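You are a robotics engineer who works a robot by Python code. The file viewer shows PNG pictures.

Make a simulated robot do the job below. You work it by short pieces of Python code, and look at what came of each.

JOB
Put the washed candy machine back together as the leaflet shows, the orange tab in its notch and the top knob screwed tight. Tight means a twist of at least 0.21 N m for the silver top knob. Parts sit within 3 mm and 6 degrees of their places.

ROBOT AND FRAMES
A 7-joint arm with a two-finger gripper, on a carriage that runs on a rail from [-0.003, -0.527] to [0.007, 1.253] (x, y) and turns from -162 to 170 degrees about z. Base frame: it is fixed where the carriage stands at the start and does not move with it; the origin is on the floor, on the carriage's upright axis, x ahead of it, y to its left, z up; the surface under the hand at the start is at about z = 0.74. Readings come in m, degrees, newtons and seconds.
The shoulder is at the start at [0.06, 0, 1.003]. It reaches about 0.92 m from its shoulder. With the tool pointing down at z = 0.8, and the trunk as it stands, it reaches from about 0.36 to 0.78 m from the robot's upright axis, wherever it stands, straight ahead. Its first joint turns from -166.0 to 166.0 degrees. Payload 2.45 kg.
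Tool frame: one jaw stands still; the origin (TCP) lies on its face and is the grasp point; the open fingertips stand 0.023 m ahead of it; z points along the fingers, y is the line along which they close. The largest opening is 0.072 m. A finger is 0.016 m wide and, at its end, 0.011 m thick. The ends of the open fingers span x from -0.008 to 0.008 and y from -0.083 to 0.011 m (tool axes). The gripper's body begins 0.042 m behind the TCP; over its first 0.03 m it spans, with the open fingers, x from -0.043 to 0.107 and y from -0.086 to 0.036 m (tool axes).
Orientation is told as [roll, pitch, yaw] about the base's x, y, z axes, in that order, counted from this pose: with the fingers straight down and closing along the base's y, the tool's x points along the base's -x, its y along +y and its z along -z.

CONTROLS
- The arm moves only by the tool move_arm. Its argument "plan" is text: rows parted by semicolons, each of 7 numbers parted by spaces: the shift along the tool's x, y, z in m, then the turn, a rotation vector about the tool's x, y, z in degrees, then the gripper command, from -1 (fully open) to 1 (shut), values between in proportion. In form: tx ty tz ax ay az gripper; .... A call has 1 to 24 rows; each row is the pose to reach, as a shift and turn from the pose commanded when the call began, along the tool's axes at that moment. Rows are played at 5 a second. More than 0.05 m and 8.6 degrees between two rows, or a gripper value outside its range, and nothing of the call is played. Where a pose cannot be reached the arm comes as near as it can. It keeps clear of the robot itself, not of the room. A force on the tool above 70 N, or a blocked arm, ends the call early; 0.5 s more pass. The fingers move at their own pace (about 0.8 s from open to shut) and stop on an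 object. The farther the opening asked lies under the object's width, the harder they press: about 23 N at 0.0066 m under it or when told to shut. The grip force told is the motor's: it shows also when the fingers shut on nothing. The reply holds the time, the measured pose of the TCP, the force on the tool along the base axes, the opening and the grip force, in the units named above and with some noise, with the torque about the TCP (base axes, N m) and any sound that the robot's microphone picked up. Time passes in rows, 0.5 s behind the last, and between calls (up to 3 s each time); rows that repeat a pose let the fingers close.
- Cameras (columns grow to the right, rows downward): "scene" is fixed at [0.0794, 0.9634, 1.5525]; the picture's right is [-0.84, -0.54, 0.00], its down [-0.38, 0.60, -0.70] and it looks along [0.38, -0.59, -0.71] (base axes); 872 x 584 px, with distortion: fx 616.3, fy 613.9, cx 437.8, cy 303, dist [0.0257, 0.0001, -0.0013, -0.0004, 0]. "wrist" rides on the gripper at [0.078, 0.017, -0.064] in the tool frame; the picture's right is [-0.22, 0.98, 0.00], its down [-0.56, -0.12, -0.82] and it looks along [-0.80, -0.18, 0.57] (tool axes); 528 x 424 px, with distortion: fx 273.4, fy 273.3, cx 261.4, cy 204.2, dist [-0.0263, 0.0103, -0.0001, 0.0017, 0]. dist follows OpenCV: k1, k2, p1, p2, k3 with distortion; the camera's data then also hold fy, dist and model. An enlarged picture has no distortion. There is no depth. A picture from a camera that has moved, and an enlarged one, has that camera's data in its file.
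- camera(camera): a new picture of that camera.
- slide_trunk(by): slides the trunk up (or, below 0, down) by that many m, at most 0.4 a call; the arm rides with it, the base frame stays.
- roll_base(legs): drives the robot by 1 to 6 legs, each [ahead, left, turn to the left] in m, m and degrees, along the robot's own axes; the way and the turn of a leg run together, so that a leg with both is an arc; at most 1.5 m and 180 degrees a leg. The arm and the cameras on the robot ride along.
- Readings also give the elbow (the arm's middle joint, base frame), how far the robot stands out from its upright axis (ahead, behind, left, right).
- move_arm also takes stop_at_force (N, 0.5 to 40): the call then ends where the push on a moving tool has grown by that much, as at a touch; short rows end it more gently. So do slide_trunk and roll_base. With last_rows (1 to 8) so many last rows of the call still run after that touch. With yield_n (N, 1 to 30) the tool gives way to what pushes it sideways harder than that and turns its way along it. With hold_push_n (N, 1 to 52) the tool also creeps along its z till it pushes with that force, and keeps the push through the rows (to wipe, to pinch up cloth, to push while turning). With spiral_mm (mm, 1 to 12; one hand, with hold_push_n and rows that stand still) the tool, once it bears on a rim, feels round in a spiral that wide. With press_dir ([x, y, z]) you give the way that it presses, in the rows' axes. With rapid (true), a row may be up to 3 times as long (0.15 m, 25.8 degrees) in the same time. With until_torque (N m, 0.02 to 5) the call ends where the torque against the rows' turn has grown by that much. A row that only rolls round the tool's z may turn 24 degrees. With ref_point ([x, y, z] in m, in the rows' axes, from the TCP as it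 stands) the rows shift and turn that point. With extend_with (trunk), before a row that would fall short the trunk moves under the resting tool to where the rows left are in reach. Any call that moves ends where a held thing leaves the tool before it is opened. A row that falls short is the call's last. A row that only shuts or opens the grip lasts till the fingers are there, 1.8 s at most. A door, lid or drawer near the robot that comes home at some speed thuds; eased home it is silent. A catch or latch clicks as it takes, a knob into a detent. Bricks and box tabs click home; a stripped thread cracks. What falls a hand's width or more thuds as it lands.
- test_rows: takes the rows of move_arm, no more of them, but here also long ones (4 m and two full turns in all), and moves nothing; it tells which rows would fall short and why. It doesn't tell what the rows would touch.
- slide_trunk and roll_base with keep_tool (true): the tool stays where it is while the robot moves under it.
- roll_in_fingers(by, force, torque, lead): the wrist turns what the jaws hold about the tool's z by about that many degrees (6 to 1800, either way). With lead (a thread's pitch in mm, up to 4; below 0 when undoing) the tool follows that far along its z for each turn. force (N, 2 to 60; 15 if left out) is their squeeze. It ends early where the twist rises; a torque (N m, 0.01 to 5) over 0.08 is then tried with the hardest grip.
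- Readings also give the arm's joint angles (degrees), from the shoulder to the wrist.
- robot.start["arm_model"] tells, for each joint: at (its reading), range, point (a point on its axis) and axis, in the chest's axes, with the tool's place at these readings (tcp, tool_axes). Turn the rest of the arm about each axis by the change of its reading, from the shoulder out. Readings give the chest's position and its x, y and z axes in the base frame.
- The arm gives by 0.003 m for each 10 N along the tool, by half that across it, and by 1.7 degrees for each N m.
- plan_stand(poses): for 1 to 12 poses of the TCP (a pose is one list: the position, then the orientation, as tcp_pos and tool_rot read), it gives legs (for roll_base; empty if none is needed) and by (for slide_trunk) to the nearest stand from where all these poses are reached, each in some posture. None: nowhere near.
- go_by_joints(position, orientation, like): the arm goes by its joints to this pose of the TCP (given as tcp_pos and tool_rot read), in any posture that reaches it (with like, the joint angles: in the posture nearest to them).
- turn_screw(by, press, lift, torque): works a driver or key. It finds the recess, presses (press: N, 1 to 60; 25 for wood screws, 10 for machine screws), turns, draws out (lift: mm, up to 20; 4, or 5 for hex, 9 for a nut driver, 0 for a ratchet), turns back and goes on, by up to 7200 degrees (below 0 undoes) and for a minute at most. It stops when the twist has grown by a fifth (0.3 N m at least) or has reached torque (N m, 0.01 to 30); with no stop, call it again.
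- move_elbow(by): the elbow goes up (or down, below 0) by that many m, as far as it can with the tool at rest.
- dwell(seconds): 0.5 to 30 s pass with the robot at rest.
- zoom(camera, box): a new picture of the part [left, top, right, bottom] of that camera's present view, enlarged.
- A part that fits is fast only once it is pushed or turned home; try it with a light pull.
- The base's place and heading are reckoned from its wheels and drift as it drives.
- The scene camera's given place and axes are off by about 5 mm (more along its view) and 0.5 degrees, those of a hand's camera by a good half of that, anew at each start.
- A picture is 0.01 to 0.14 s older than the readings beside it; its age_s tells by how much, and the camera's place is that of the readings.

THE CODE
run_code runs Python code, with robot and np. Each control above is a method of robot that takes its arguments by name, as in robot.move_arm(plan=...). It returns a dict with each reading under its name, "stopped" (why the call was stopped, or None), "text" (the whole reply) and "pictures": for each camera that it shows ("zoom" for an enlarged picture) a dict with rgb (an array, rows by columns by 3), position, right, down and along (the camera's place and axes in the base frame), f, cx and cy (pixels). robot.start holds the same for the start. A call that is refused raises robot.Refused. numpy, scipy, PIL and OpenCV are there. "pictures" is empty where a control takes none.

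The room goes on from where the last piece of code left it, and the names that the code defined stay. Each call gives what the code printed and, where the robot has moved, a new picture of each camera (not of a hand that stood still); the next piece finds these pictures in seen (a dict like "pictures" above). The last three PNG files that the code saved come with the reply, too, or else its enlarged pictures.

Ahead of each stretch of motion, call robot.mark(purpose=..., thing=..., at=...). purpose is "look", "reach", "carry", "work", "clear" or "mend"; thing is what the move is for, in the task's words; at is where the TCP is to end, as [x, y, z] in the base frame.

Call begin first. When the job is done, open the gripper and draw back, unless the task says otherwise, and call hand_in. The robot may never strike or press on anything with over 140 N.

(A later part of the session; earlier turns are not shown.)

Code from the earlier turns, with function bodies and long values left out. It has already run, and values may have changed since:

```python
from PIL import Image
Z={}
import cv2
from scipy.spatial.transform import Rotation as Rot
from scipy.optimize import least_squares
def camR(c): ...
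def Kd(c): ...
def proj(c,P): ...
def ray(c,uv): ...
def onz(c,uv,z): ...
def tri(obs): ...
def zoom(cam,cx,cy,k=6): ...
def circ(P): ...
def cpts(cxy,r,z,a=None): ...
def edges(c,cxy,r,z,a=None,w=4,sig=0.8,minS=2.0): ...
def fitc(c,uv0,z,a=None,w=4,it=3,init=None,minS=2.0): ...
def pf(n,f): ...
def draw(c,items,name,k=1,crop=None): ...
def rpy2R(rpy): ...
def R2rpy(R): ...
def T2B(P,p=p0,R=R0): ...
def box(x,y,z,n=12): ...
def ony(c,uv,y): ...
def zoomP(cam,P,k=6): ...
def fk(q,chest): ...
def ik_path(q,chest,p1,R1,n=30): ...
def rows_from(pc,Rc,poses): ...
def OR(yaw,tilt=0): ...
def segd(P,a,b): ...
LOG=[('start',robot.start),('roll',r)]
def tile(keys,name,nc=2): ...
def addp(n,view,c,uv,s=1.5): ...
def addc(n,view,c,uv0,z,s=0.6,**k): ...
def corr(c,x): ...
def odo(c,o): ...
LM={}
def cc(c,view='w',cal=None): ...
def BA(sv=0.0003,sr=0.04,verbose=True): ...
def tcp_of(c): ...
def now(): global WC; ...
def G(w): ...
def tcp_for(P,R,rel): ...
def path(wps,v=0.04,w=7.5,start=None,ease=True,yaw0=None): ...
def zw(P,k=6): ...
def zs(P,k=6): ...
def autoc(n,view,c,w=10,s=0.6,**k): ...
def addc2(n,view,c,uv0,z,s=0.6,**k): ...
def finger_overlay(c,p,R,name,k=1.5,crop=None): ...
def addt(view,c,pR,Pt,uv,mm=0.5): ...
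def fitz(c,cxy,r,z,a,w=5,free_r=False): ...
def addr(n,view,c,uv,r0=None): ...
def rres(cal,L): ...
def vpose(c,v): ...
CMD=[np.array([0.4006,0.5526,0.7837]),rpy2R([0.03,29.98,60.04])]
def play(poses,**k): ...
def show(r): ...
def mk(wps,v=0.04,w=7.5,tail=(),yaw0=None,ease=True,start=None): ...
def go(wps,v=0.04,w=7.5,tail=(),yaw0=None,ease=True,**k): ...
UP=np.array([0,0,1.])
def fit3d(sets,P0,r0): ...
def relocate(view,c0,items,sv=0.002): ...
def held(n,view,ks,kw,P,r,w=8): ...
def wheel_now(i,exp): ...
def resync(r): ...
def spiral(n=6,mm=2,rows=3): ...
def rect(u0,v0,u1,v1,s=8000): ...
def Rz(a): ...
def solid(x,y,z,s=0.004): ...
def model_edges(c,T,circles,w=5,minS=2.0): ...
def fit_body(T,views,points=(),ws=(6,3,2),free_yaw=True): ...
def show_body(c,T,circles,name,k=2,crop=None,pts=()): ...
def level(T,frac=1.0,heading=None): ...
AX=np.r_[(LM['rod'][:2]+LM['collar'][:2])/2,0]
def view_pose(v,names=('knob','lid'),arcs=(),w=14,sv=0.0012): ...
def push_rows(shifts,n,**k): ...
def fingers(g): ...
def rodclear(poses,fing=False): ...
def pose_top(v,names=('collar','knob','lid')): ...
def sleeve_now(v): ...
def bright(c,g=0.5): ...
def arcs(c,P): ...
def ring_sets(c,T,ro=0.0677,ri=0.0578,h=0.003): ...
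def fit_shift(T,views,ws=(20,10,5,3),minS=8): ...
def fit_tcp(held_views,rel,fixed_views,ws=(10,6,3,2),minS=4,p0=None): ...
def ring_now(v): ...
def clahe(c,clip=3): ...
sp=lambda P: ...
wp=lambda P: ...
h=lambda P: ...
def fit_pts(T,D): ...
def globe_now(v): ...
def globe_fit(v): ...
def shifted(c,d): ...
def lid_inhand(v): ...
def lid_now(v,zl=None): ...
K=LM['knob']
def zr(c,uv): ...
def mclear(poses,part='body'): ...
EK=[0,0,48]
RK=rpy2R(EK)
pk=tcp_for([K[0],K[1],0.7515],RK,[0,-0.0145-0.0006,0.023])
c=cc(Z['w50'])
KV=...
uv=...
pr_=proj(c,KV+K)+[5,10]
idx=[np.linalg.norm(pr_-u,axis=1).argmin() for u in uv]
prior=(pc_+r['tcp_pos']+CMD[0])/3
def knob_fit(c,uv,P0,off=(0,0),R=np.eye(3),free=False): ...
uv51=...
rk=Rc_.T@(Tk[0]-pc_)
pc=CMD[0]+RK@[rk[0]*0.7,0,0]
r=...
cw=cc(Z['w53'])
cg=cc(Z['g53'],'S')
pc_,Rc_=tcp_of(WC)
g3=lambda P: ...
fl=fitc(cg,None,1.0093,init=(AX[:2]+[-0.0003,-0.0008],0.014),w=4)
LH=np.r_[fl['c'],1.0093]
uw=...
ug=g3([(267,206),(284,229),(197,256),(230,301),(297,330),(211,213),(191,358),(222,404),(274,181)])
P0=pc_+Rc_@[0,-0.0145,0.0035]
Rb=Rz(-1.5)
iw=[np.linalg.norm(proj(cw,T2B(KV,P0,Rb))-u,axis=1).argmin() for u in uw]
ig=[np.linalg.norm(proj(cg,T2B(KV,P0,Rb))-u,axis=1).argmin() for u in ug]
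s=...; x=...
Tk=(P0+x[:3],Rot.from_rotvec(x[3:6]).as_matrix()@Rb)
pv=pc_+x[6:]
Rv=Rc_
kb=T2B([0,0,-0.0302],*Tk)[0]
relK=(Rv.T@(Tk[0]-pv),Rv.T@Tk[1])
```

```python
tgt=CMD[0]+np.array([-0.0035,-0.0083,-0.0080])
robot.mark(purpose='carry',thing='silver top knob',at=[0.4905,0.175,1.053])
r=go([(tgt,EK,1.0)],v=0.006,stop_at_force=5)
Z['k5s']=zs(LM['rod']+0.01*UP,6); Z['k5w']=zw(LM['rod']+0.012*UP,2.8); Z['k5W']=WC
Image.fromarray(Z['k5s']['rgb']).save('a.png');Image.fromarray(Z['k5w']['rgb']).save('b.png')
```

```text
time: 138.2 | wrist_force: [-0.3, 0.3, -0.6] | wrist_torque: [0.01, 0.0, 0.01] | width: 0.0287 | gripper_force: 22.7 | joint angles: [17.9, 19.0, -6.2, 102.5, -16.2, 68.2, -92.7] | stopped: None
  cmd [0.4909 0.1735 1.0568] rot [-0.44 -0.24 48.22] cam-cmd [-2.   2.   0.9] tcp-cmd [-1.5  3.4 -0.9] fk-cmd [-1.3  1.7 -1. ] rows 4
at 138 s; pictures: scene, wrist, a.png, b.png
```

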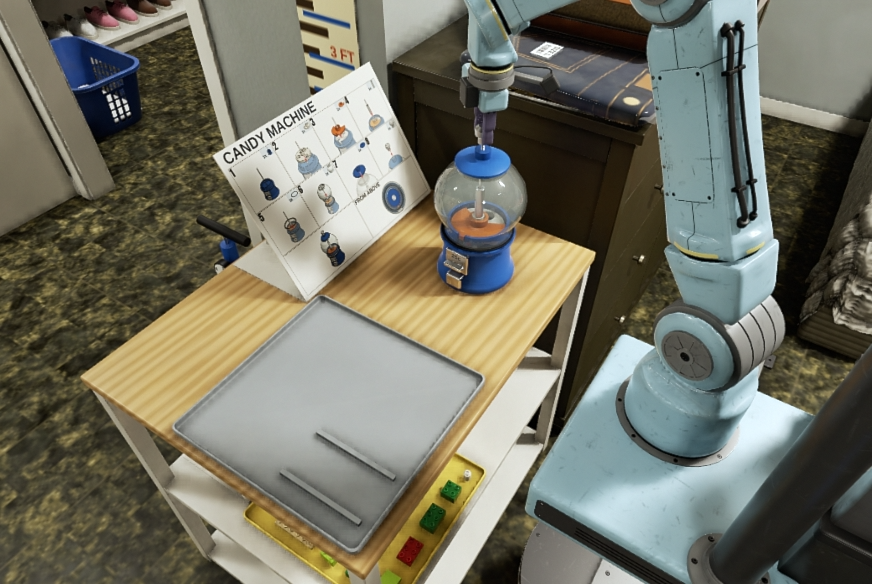

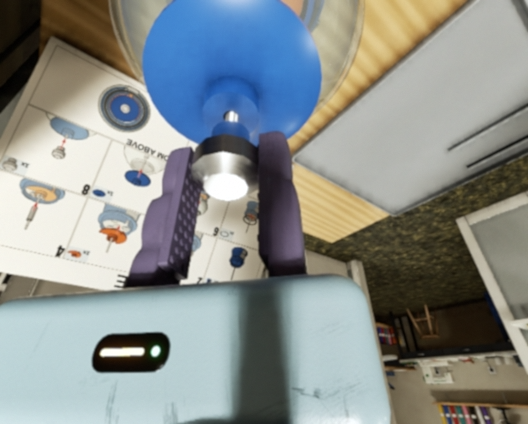

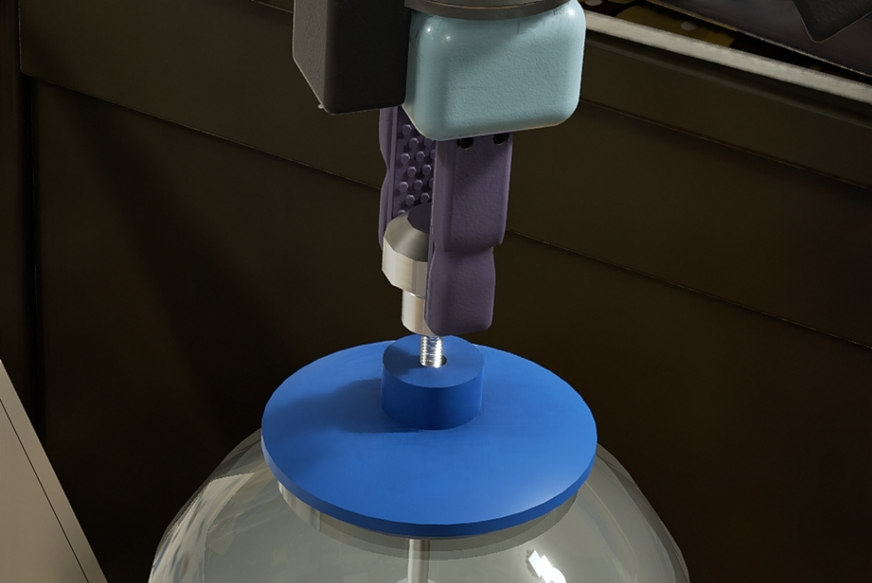

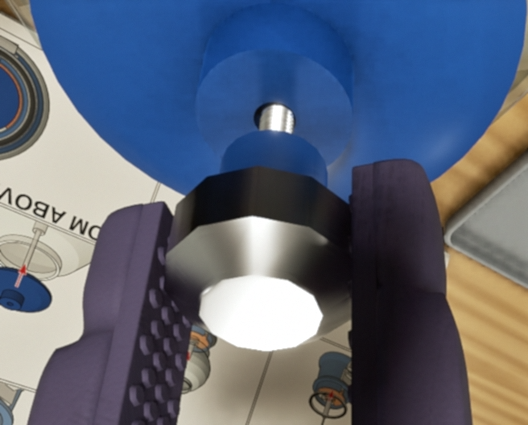

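```python
print(KV.shape, np.unique(KV[:,2].round(4)), np.unique(np.hypot(KV[:,0],KV[:,1]).round(4)))
cs=cc(Z['k5s'],'S');cw=cc(Z['k5w'])
pc_,Rc_=tcp_of(WC);print(pc_)
def knobpts(p):
    T=(p+Rc_@relK[0],Rc_@relK[1])
    a=np.linspace(0,2*np.pi,36,endpoint=False)
    foot=np.c_[0.009*np.cos(a),0.009*np.sin(a),np.full(36,-0.0302)]
    return [T2B(KV,*T),T2B(foot,*T)]
a=np.linspace(0,2*np.pi,36,endpoint=False)
ring=lambda P,r:np.array(P)+np.c_[r*np.cos(a),r*np.sin(a),0*a]
pg=pv+np.array([-0.0035,-0.0083,-0.008])
fixed=[ring(LH,0.014),ring(LH-0.0221*UP,0.04685),ring(LM['rod'],0.003)[::3],ring(LM['rod']-0.0115*UP,0.003)[::3]]
draw(cs,knobpts(pg)+fixed,'a.png',3,(330,180,560,440))
draw(cw,knobpts(pc_)+[f+pc_-pg for f in fixed],'b.png',2)
```

```text
(36, 3) [-0.0146 -0.0051  0.    ] [0.009 0.015]
[0.4888 0.1755 1.0577]
at 138 s; pictures: a.png, b.png
```

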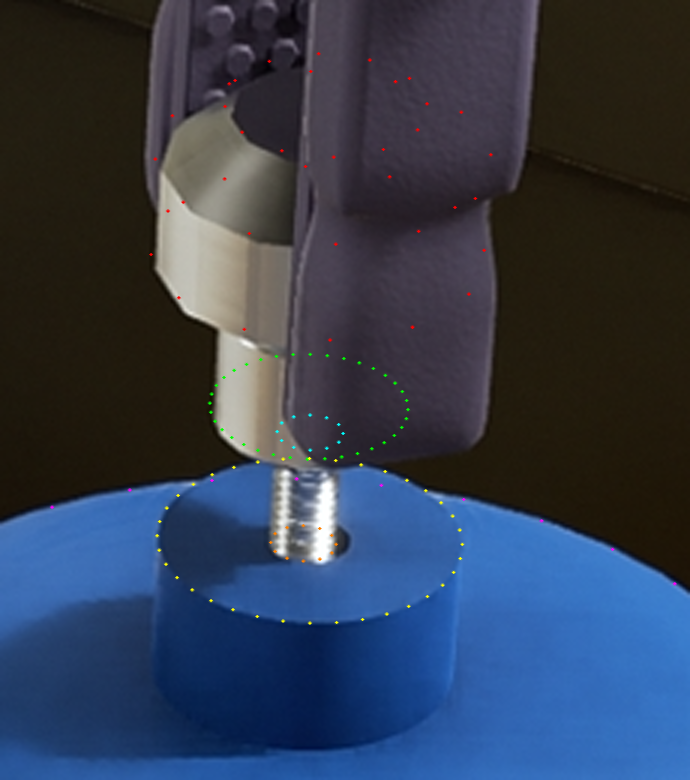

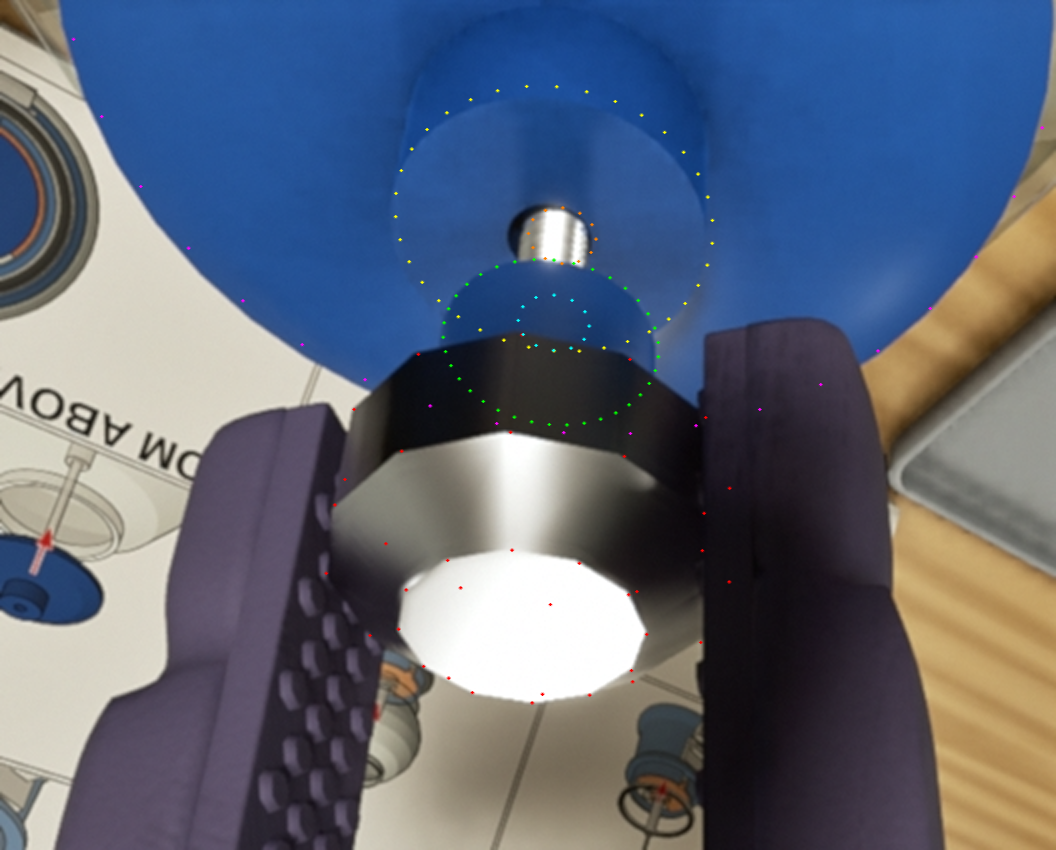

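```python
k0=knobpts(pg)
ds=np.array([6.5,9.0])/3  # observed - predicted in the scene zoom
c0=proj(cs,k0[1].mean(0))[0]
p=pg.copy()
for w in (10,6,3):
    M,e,n=model_edges(cw,(LH+pc_-p,np.eye(3)),[(0.04685,-0.0221,-75,15),(0.04685,-0.0221,105,170),(0.014,0,170,300)],w,1.5)
    def f(x):
        r1=((proj(cw,T2B(M,LH+pc_-x,np.eye(3)))-e)*n).sum(1)
        r2=(proj(cs,k0[1].mean(0)+x-pg)[0]-c0-ds)*3
        return np.r_[r1,r2,r2]
    s=least_squares(f,p,x_scale=.001,loss='soft_l1',f_scale=1.0);p=s.x
print(p,np.median(abs(s.fun)),s.fun[-2:],len(M))
ft=knobpts(p)[1].mean(0);print('foot-tip',((ft-LM['rod'])*1e3).round(2))
draw(cs,knobpts(p)+fixed,'a.png',3,(330,180,560,440))
draw(cw,knobpts(pc_)+[f_+pc_-p for f_ in fixed]+[e],'b.png',2)
pv2=p
```

```text
[0.4897 0.1753 1.0563] 0.24465217721707555 [ 0.6656 -0.2028] 72
foot-tip [-0.58  0.17  2.06]
at 138 s; pictures: a.png, b.png
```

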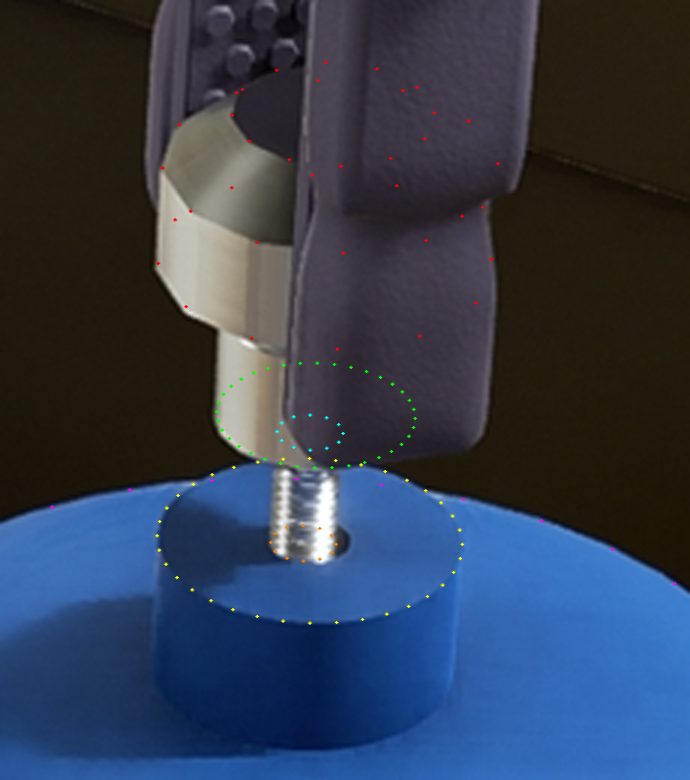

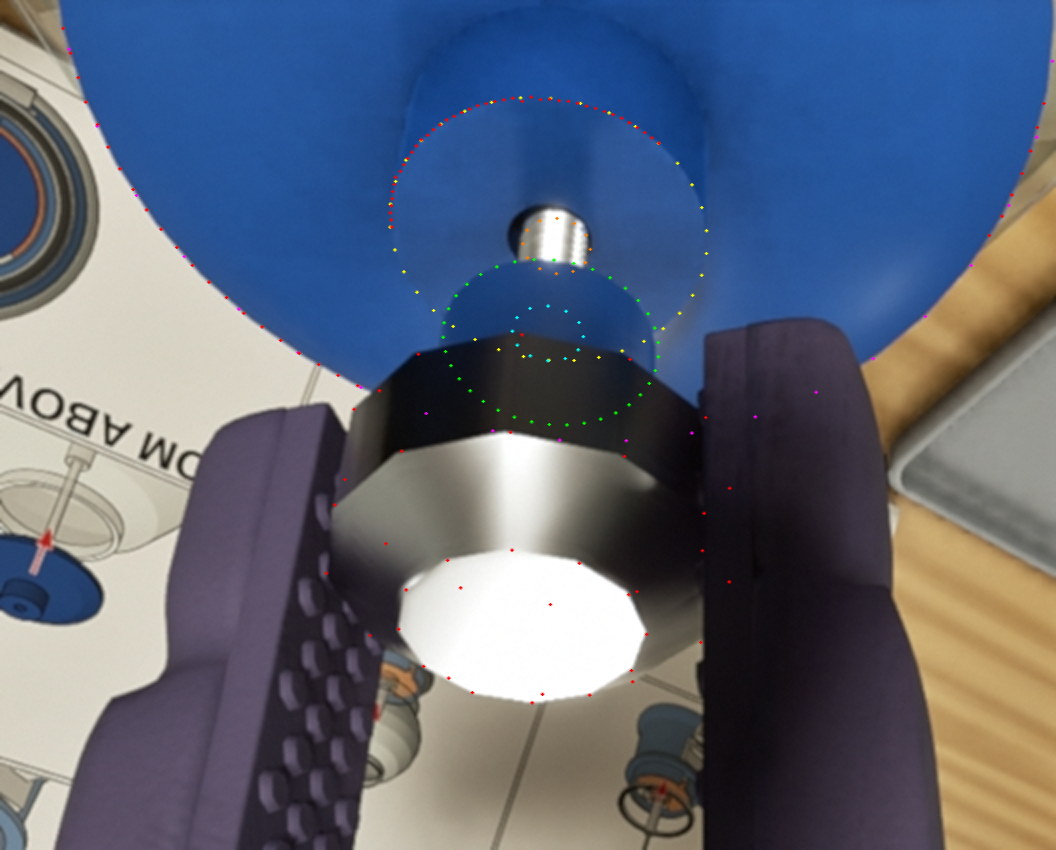

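```python
p0_=CMD[0].copy()
robot.mark(purpose='carry',thing='silver top knob',at=[0.4905,0.175,1.051])
poses=[(p0_+np.array([0.0004,0,-d]),RK,1.0) for d in (0.0015,0.003,0.004,0.005,0.006,0.007,0.008)]
r=play(poses,stop_at_force=3)
Z['k6s']=zs(LM['rod']+0.01*UP,6); Z['k6w']=zw(LM['rod']+0.012*UP,2.8); Z['k6W']=WC
cs=cc(Z['k6s'],'S');cw=cc(Z['k6w']);pc_,Rc_=tcp_of(WC);print(pc_,r['tcp_pos'])
Image.fromarray(Z['k6s']['rgb']).save('a.png');Image.fromarray(Z['k6w']['rgb']).save('b.png')
```

```text
time: 139.9 | wrist_force: [0.3, 0.4, -0.8] | wrist_torque: [0.0, -0.02, -0.01] | width: 0.0287 | gripper_force: 23.1 | joint angles: [18.0, 19.5, -6.1, 103.1, -15.6, 67.0, -92.6] | stopped: None
  cmd [0.4913 0.1735 1.0488] rot [-0.17 -0.38 48.17] cam-cmd [-2.   0.5 -0.4] tcp-cmd [-2.   1.8  0. ] fk-cmd [-1.4  1.9 -0.3] rows 7
[0.4893 0.1741 1.0484] [0.4893, 0.1753, 1.0488]
at 140 s; pictures: scene, wrist, a.png, b.png
```

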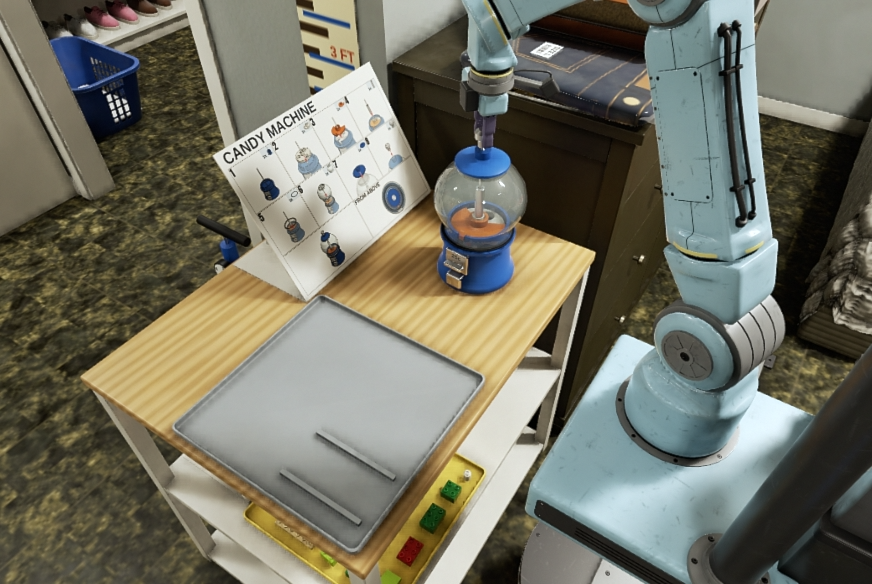

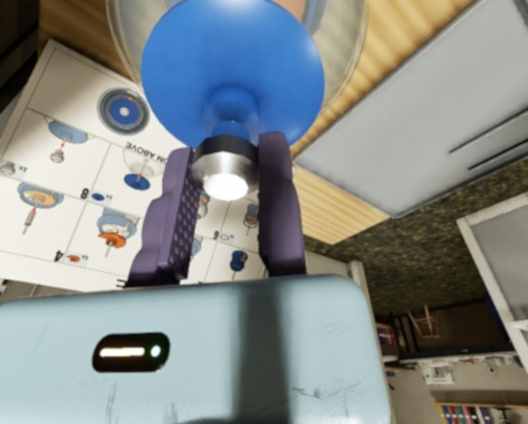

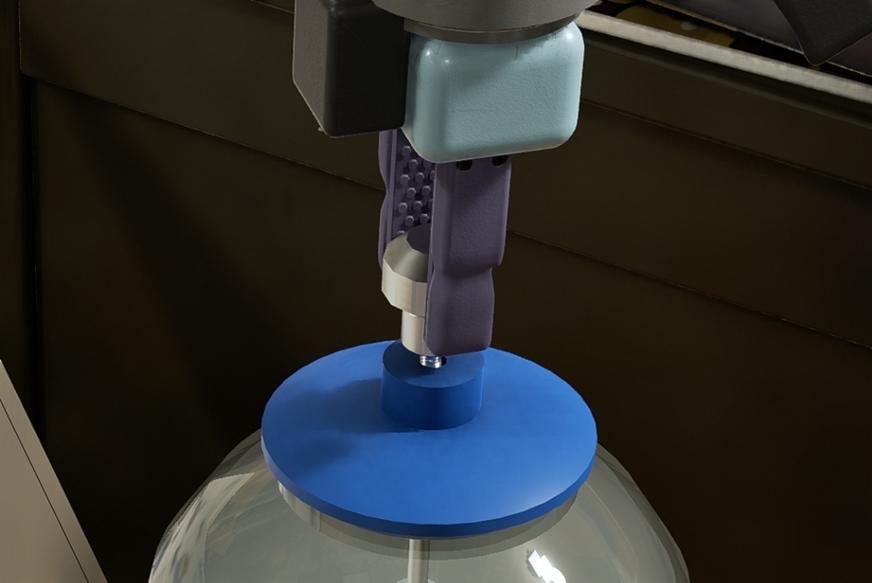

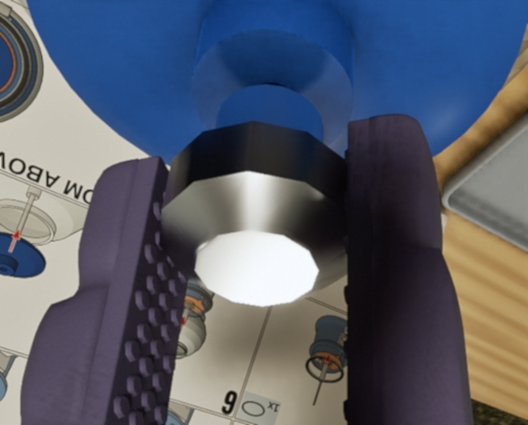

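```python
p0_=CMD[0].copy()
robot.mark(purpose='carry',thing='silver top knob',at=[0.4905,0.175,1.046])
poses=[(p0_+np.array([0.0,0,-d]),RK,1.0) for d in (0.0008,0.0016,0.0024,0.0032,0.004,0.0048,0.0056,0.0064)]
r=play(poses,stop_at_force=3)
Z['k7s']=zs(LM['rod']+0.01*UP,6); Z['k7w']=zw(LM['rod']+0.006*UP,2.8); Z['k7W']=WC
cs=cc(Z['k7s'],'S');cw=cc(Z['k7w']);pc_,Rc_=tcp_of(WC);print(pc_,r['tcp_pos']);print(r['text'])
Image.fromarray(Z['k7s']['rgb']).save('a.png');Image.fromarray(Z['k7w']['rgb']).save('b.png')
```

```text
time: 141.0 | wrist_force: [0.8, 1.4, 0.6] | wrist_torque: [0.03, -0.02, 0.08] | width: 0.0287 | gripper_force: 23.2 | joint angles: [18.0, 19.6, -6.1, 103.3, -15.5, 66.6, -92.5] | stopped: stopped in row 3: the force on the tool changed by as much as was asked; the commanded pose now lies on the row's line, as far along as the tool got
  >> ["stopped in row 3: the force on the tool changed by as much as was asked; the commanded pose now lies on the row's line, as far along as the tool got"]
  CMD resynced
  cmd [0.4892 0.1753 1.0483] rot [-0.41 -0.3  48.38] cam-cmd [-0.5 -0.5  0.9] tcp-cmd [ 0.5  0.5 -0.9] fk-cmd [ 0.7  0.1 -1.6] rows 8
[0.4886 0.1747 1.0491] [0.4897, 0.1758, 1.0474]
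time: 141.0
tcp_pos: [0.4897, 0.1758, 1.0474]
tool_rot: [-0.4, -0.3, 48.3]
wrist_force: [0.8, 1.4, 0.6]
wrist_torque: [0.03, -0.02, 0.08]
width: 0.0287
gripper_force: 23.2
joint angles: [18.0, 19.6, -6.1, 103.3, -15.5, 66.6, -92.5]
elbow: [0.2205, 0.304, 1.374]
joints allow a turn about the tool's z of: [360.0, -90.0]
trunk travel left (down, up): [-0.486, 0.104]
robot x, y, heading: [0.0023, 0.3612, -0.8]
stands out: [0.563, 0.228, 1.102, 1.099]
chest position: [0.002, 0.3614, 1.0021]
chest axes: [[0.9999, -0.0127, -0.0001], [0.0127, 0.9999, -0.0001], [0.0001, 0.0001, 1.0]]
stopped in row 3: the force on the tool changed by as much as was asked; the commanded pose now lies on the row's line, as far along as the tool got
at 141 s; pictures: scene, wrist, a.png, b.png
```

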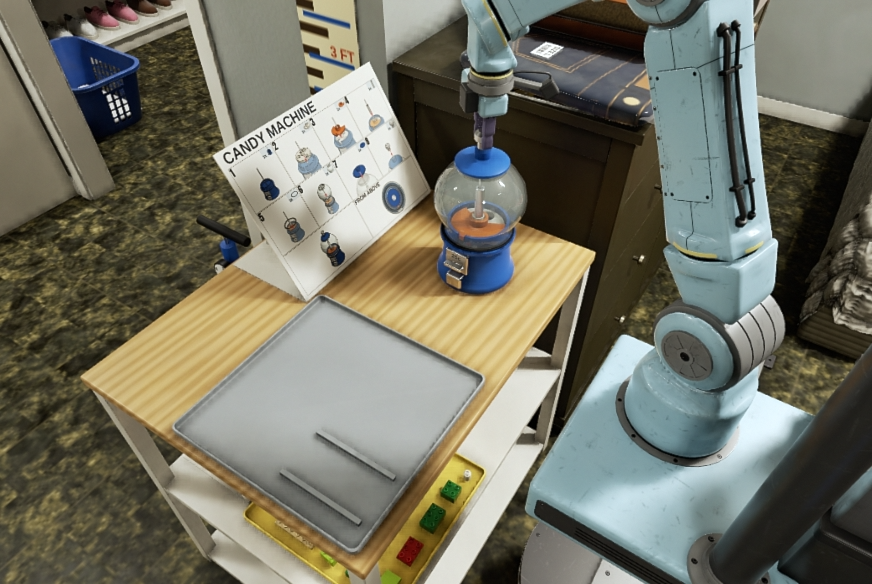

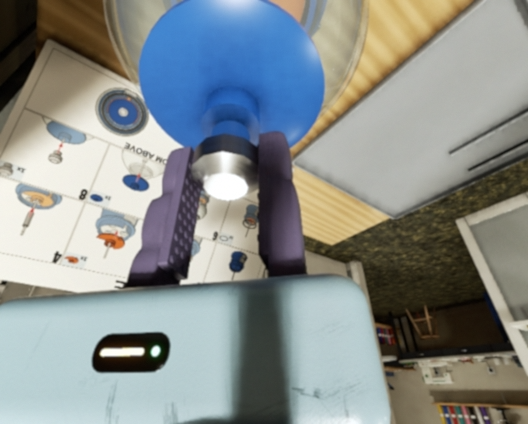

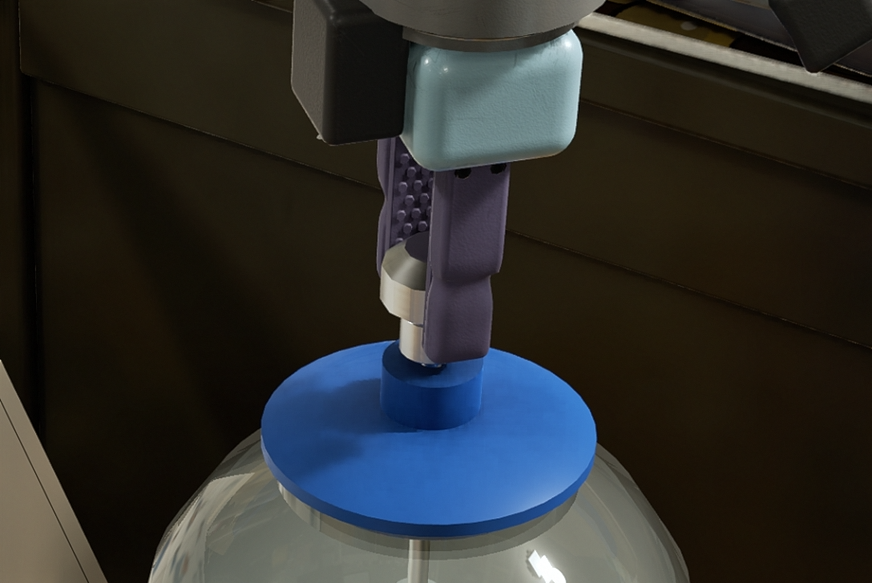

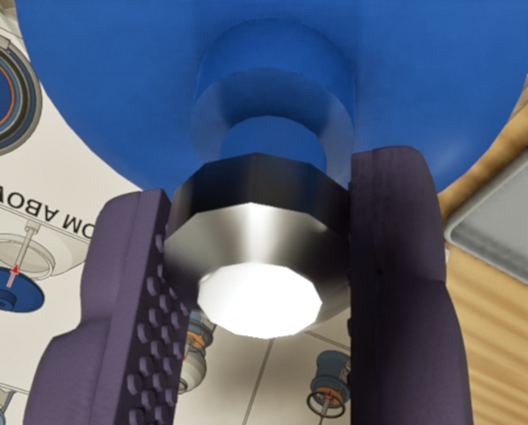

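```python
def tmatch(A,B,box):
    a=cv2.cvtColor(A['rgb'],cv2.COLOR_RGB2GRAY).astype(np.float32);b=cv2.cvtColor(B['rgb'],cv2.COLOR_RGB2GRAY).astype(np.float32)
    k=4;t=cv2.resize(a[box[1]:box[3],box[0]:box[2]],None,fx=k,fy=k,interpolation=cv2.INTER_CUBIC);m=30
    s=cv2.resize(b[box[1]-m:box[3]+m,box[0]-m:box[2]+m],None,fx=k,fy=k,interpolation=cv2.INTER_CUBIC)
    R_=cv2.matchTemplate(s,t,cv2.TM_CCOEFF_NORMED);_,mx,_,l=cv2.minMaxLoc(R_);return np.array(l)/k-m,round(mx,3)
for k in('k6s','k7s'):
    print(k,'knob',tmatch(Z['k5s'],Z[k],(376,215,440,300)),'finger',tmatch(Z['k5s'],Z[k],(430,150,520,300)),'lid',tmatch(Z['k5s'],Z[k],(255,420,600,545)))
cs5=cc(Z['k5s'],'S');kc=knobpts(pv2)[0].mean(0);c0=proj(cs5,kc)[0]
def meas(ks,kw,kW,p):
    ds=tmatch(Z['k5s'],Z[ks],(376,215,440,300))[0];cw=cc(Z[kw]);pc_,Rc_=tcp_of(Z[kW])
    for w in (12,6,3):
        M,e,n=model_edges(cw,(LH+pc_-p,np.eye(3)),[(0.04685,-0.0221,-75,15),(0.04685,-0.0221,105,170),(0.014,0,170,300)],w,1.5)
        def f(x):
            r1=((proj(cw,T2B(M,LH+pc_-x,np.eye(3)))-e)*n).sum(1)
            r2=(proj(cs5,kc+x-pv2)[0]-c0-ds)*3
            return np.r_[r1,r2,r2]
        s=least_squares(f,p,x_scale=.001,loss='soft_l1',f_scale=1.0);p=s.x
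    print(p,np.median(abs(s.fun)),s.fun[-2:]);return p
p6=meas('k6s','k6w','k6W',pv2-0.008*UP);p7=meas('k7s','k7w','k7W',pv2-0.009*UP)
ft=knobpts(p7)[1].mean(0);print('foot-tip',((ft-LM['rod'])*1e3).round(2),'gap',(ft[2]-LH[2])*1e3)
draw(cs,knobpts(p7)+fixed,'a.png',3,(330,180,560,440))
draw(cw,knobpts(pc_)+[f_+pc_-p7 for f_ in fixed],'b.png',2)
print(robot.start['arm_model']['joints'] if 'joints' in robot.start['arm_model'] else robot.start['arm_model'])
```

```text
k6s knob (array([-0.5, 20.5]), 0.996) finger (array([-1.  , 21.25]), 0.987) lid (array([0., 0.]), 0.989)
k7s knob (array([-2. , 28.5]), 0.993) finger (array([-2.5, 29. ]), 0.984) lid (array([-0.25,  0.25]), 0.981)
[0.4901 0.1743 1.0499] 0.5524219389996355 [-0.1492 -3.5154]
[0.49   0.1749 1.0475] 0.3102132365323911 [ 0.049 -0.649]
foot-tip [-0.23 -0.22 -6.74] gap 4.789900267363922
{'at': [5.57, -7.25, 18.45, 134.27, -13.73, 61.61, -5.6], 'range': [[-164.0, 164.0], [-84.0, 118.0], [-147.0, 147.0], [2.0, 147.0], [-164.0, 164.0], [-164.0, 164.0], [-172.0, 172.0]], 'point': [[0.06, 0.0, -0.1684], [0.06, 0.0, 0.0], [0.0447, 0.0015, 0.1208], [0.0461, 0.0135, 0.4072], [0.1494, 0.0356, 0.3747], [0.3214, 0.069, 0.2409], [0.3214, 0.069, 0.1709]], 'axis': [[0.0, 0.0, -1.0], [0.0971, 0.9953, 0.0], [-0.1255, 0.0123, 0.992], [-0.2205, 0.9746, -0.0399], [0.7802, 0.1516, -0.6068], [0.0844, 0.8617, -0.5003], [-0.0002, -0.0002, -1.0]], 'slides': [False, False, False, False, False, False, False], 'tcp': [0.3213, 0.069, 0.0593], 'tool_axes': [[-1.0, 0.0001, 0.0002], [0.0001, 1.0, -0.0002], [-0.0002, -0.0002, -1.0]]}
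at 141 s; pictures: a.png, b.png
```

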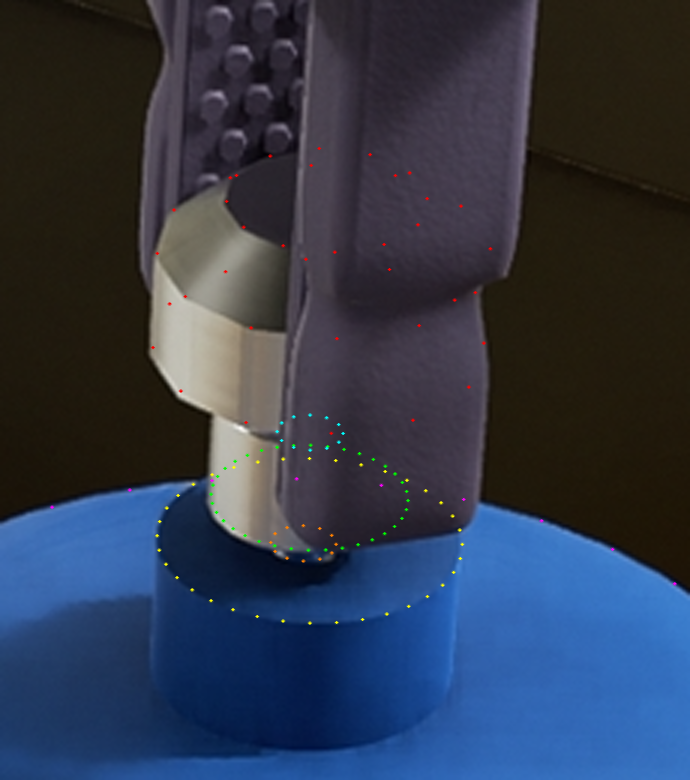

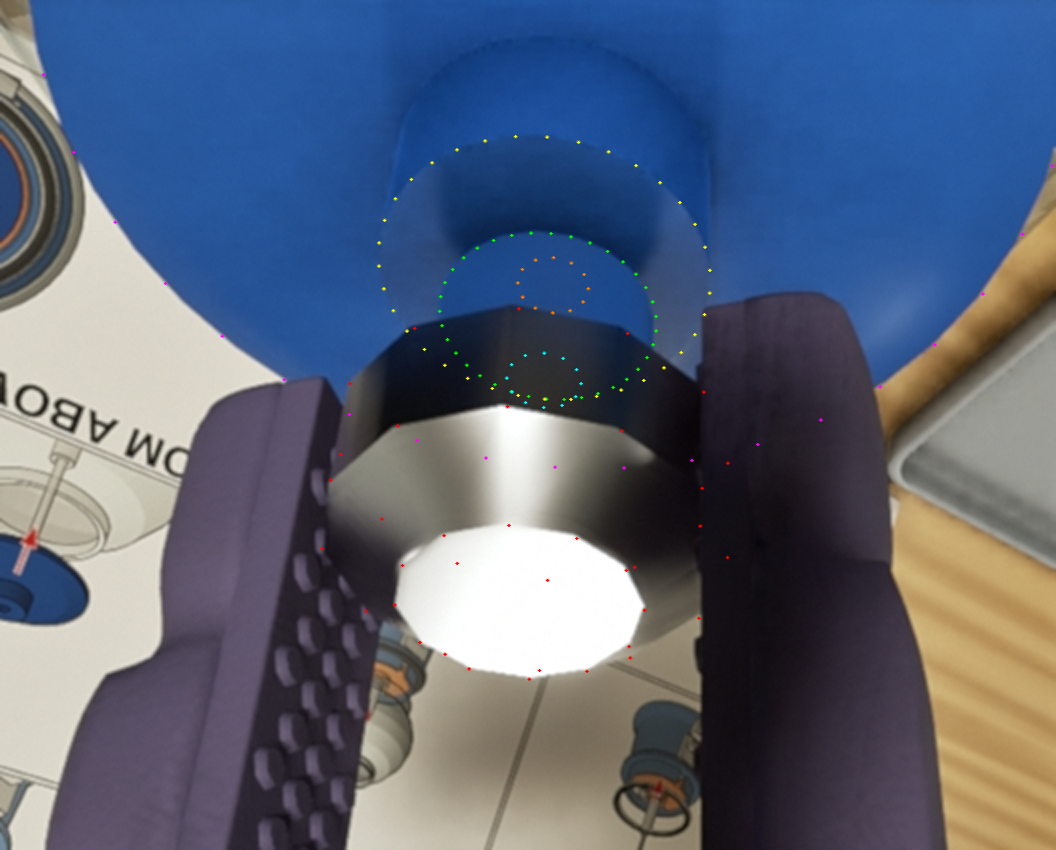

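```python
REF=[0.0001,-0.0146,0.0]
angs=np.r_[4,12,np.arange(24,229,12),236,240]
print(len(angs))
plan='; '.join(f'0 0 0 0 0 {a_:.1f} 1' for a_ in angs)
try:
    print(robot.test_rows(plan=plan,ref_point=REF)['text'][-400:])
except Exception as e: print('test',e)
KA=np.array([0.5008,0.1652,1.0468])
pe=KA-rpy2R([0,0,48-240])@np.array(REF)
robot.mark(purpose='work',thing='silver top knob',at=pe.round(4).tolist())
try:
    r=robot.move_arm(plan=plan,ref_point=REF,hold_push_n=3,until_torque=0.25);LOG.append(('turn',r));show(r);resync(r)
    Z['k8s']=zs(LM['rod']+0.01*UP,6); Z['k8w']=zw(LM['rod']+0.006*UP,2.8); Z['k8W']=WC
    Image.fromarray(Z['k8s']['rgb']).save('a.png');Image.fromarray(Z['k8w']['rgb']).save('b.png')
except robot.Refused as e: print('refused',e)
```

```text
22
every row is in reach
refused row 3 steps farther than a row can; nothing moved
at 141 s; pictures: scene, wrist
```

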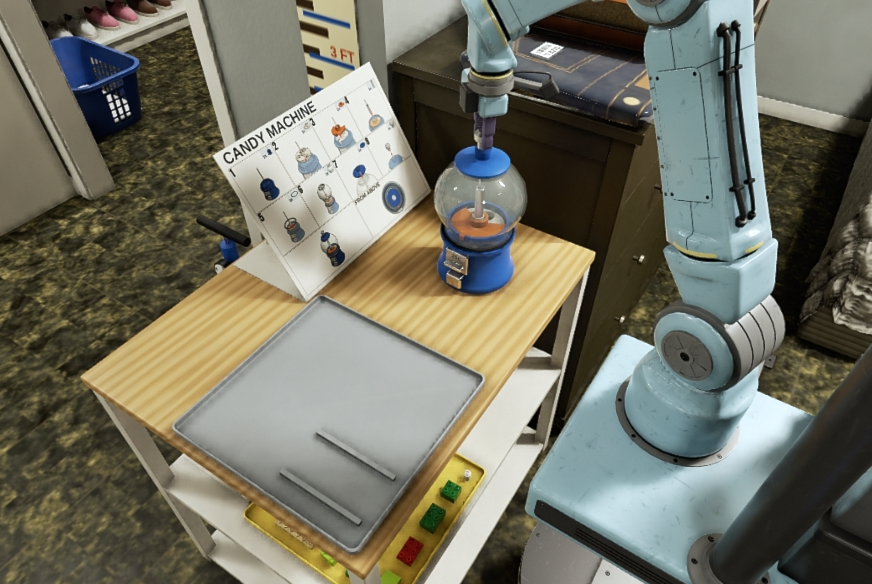

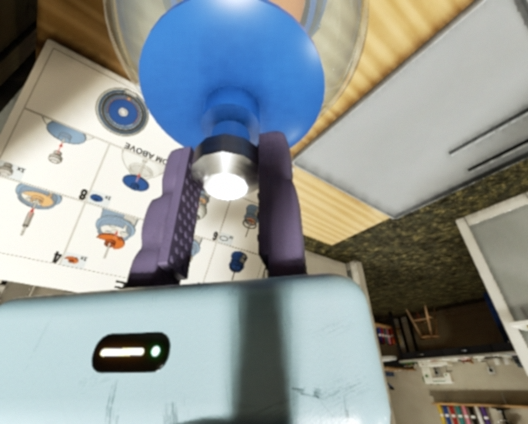

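```python
angs=4+8.5*np.arange(24)
plan='; '.join(f'0 0 0 0 0 {a_:.1f} 1' for a_ in angs)
pe=KA-rpy2R([0,0,48-angs[-1]])@np.array(REF)
robot.mark(purpose='work',thing='silver top knob',at=pe.round(4).tolist())
try:
    r=robot.move_arm(plan=plan,ref_point=REF,hold_push_n=3,until_torque=0.25);LOG.append(('turn',r));show(r);resync(r);print(pe)
    Z['k8s']=zs(LM['rod']+0.01*UP,6); Z['k8w']=zw(LM['rod']+0.006*UP,2.8); Z['k8W']=WC
    Image.fromarray(Z['k8s']['rgb']).save('a.png');Image.fromarray(Z['k8w']['rgb']).save('b.png')
except robot.Refused as e: print('refused',e)
```

```text
time: 146.2 | wrist_force: [-0.1, -0.8, 2.7] | wrist_torque: [0.0, 0.12, 0.05] | width: 0.0287 | gripper_force: 23.1 | joint angles: [-12.1, 31.5, -53.1, 98.0, 6.2, 76.1, 80.4] | stopped: None
  now [0.507  0.1527 1.0466] [   0.06    0.12 -151.59]
[0.5077 0.1523 1.0468]
at 146 s; pictures: scene, wrist, a.png, b.png
```

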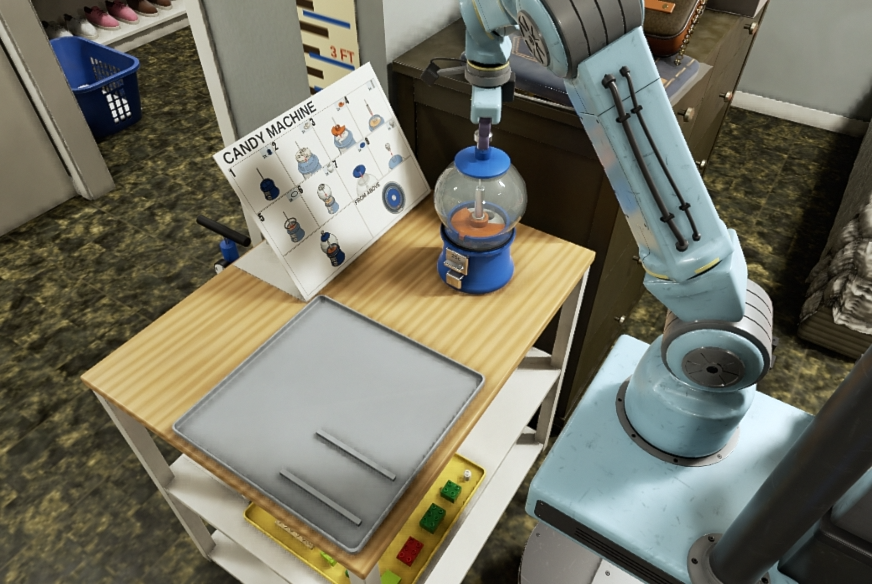

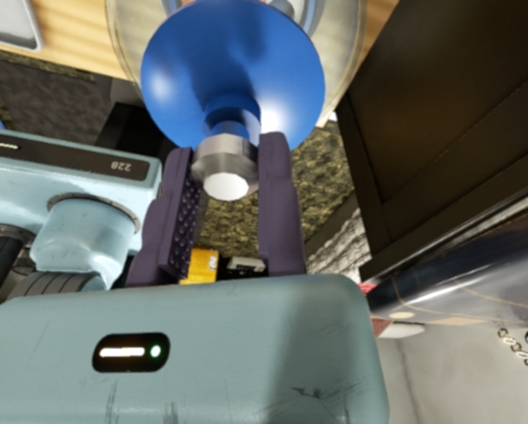

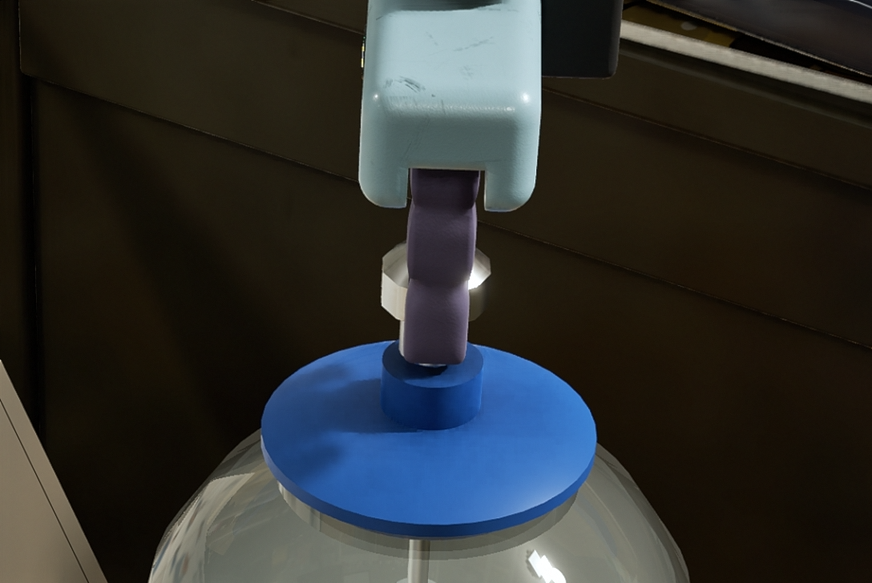

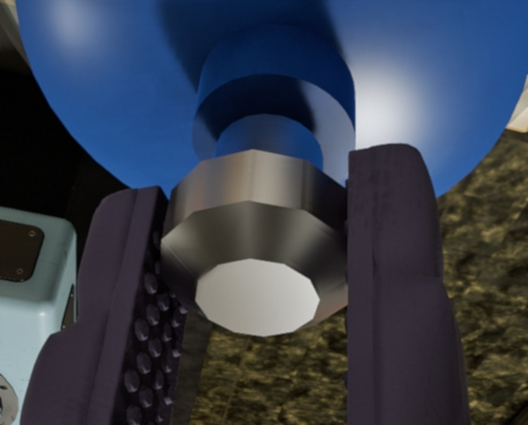

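```python
print(r['text'])
print('lid',tmatch(Z['k5s'],Z['k8s'],(255,420,600,545)),'knob',tmatch(Z['k7s'],Z['k8s'],(372,262,403,350)))
A=[cv2.resize(Z[k]['rgb'][225:385,365:505],None,fx=4,fy=4,interpolation=cv2.INTER_CUBIC) for k in('k7s','k8s')]
Image.fromarray(np.hstack(A)).save('a.png')
# lid pose in the tool frame from the wrist zooms
def lid_in_tool(kw,kW,yaw,p):
    cw=cc(Z[kw]);pc_,Rc_=tcp_of(Z[kW]);d=yaw-48
    T=fit_shift((LH+pc_-p,np.eye(3)),[(cw,[(0.04685,-0.0221,-75+d,15+d),(0.04685,-0.0221,105+d,170+d),(0.014,0,170+d,300+d)])],ws=(12,6,3,2),minS=1.5)
    print(kw,(Rc_.T@(T[0]-pc_)*1e3).round(2));return T,cw
T7,_=lid_in_tool('k7w','k7W',48,p7);T8,cw=lid_in_tool('k8w','k8W',-151.5,pe)
pc_,Rc_=tcp_of(Z['k8W'])
draw(cw,knobpts(pc_)+[ring(T8[0],0.014),ring(T8[0]-0.0221*UP,0.04685)],'b.png',2)
```

```text
time: 146.2
tcp_pos: [0.5063, 0.153, 1.047]
tool_rot: [0.1, -0.1, -151.7]
wrist_force: [-0.1, -0.8, 2.7]
wrist_torque: [0.0, 0.12, 0.05]
width: 0.0287
gripper_force: 23.1
joint angles: [-12.1, 31.5, -53.1, 98.0, 6.2, 76.1, 80.4]
elbow: [0.294, 0.3754, 1.3362]
joints allow a turn about the tool's z of: [180.0, -310.0]
trunk travel left (down, up): [-0.486, 0.104]
robot x, y, heading: [0.0023, 0.3612, -0.8]
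stands out: [0.612, 0.228, 1.102, 1.099]
chest position: [0.0018, 0.3613, 1.0021]
chest axes: [[0.9999, -0.0127, 0.0002], [0.0127, 0.9999, 0.0], [-0.0002, 0.0, 1.0]]
lid (array([-0.25,  0.25]), 0.992) knob (array([0. , 1.5]), 0.947)
shift fit [0.4996 0.1644 1.0106] med px 0.29
k7w [  0.65 -14.77  38.59]
shift fit [0.4999 0.1648 1.0092] med px 0.26
k8w [ -0.43 -14.28  37.6 ]
at 146 s; pictures: a.png, b.png
```

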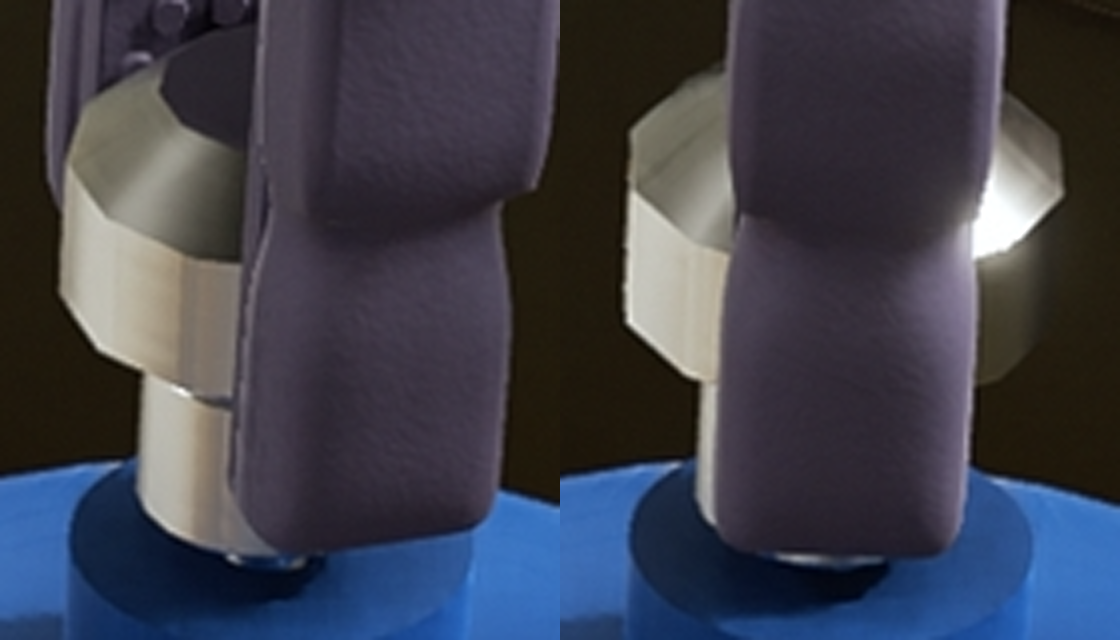

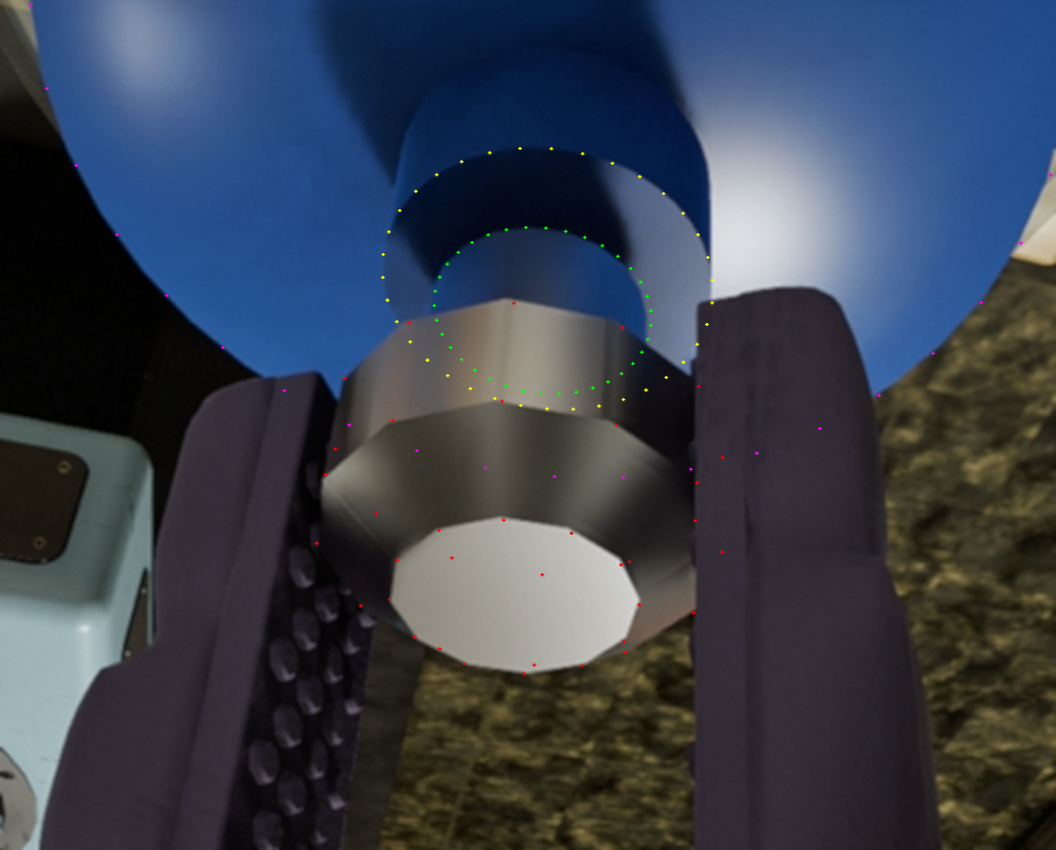

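```python
robot.mark(purpose='work',thing='silver top knob',at=[0.503,0.151,1.0465])
pb=CMD[0].copy()
r=robot.roll_in_fingers(by=24,force=15,torque=0.3,lead=1.0);LOG.append(('roll',r));print(r['text']);resync(r)
print('TCP rel axis in tool',(CMD[1].T@(KA-CMD[0])*1e3).round(1))
Z['k9s']=zs(LM['rod']+0.01*UP,6); Z['k9w']=zw(LM['rod']+0.006*UP,2.8); Z['k9W']=WC
print('lid',tmatch(Z['k5s'],Z['k9s'],(255,420,600,545)))
Image.fromarray(Z['k9s']['rgb']).save('a.png');Image.fromarray(Z['k9w']['rgb']).save('b.png')
```

```text
time: 148.5
tcp_pos: [0.5042, 0.1515, 1.0473]
tool_rot: [0.3, 0.3, -175.6]
wrist_force: [-0.4, -2.5, 0.1]
mean force: [-2.29, -3.51, 1.96]
wrist_torque: [-0.04, 0.02, -0.03]
width: 0.0449
gripper_force: 0.0
joint angles: [-15.9, 34.3, -60.4, 98.5, 10.3, 78.2, 99.1]
elbow: [0.3059, 0.3947, 1.325]
trunk travel left (down, up): [-0.486, 0.104]
robot x, y, heading: [0.0023, 0.3612, -0.8]
stands out: [0.613, 0.228, 1.102, 1.099]
chest position: [0.0019, 0.3611, 1.0021]
chest axes: [[0.9999, -0.0126, 0.0001], [0.0126, 0.9999, 0.0002], [-0.0001, -0.0002, 1.0]]
fingers rolled: 24.0
strokes: 1
  now [0.505  0.151  1.0469] [   0.33    0.26 -175.58]
TCP rel axis in tool [ -3.1 -14.5  -0. ]
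lid (array([-1.5,  0.5]), 0.982)
at 149 s; pictures: scene, wrist, a.png, b.png
```

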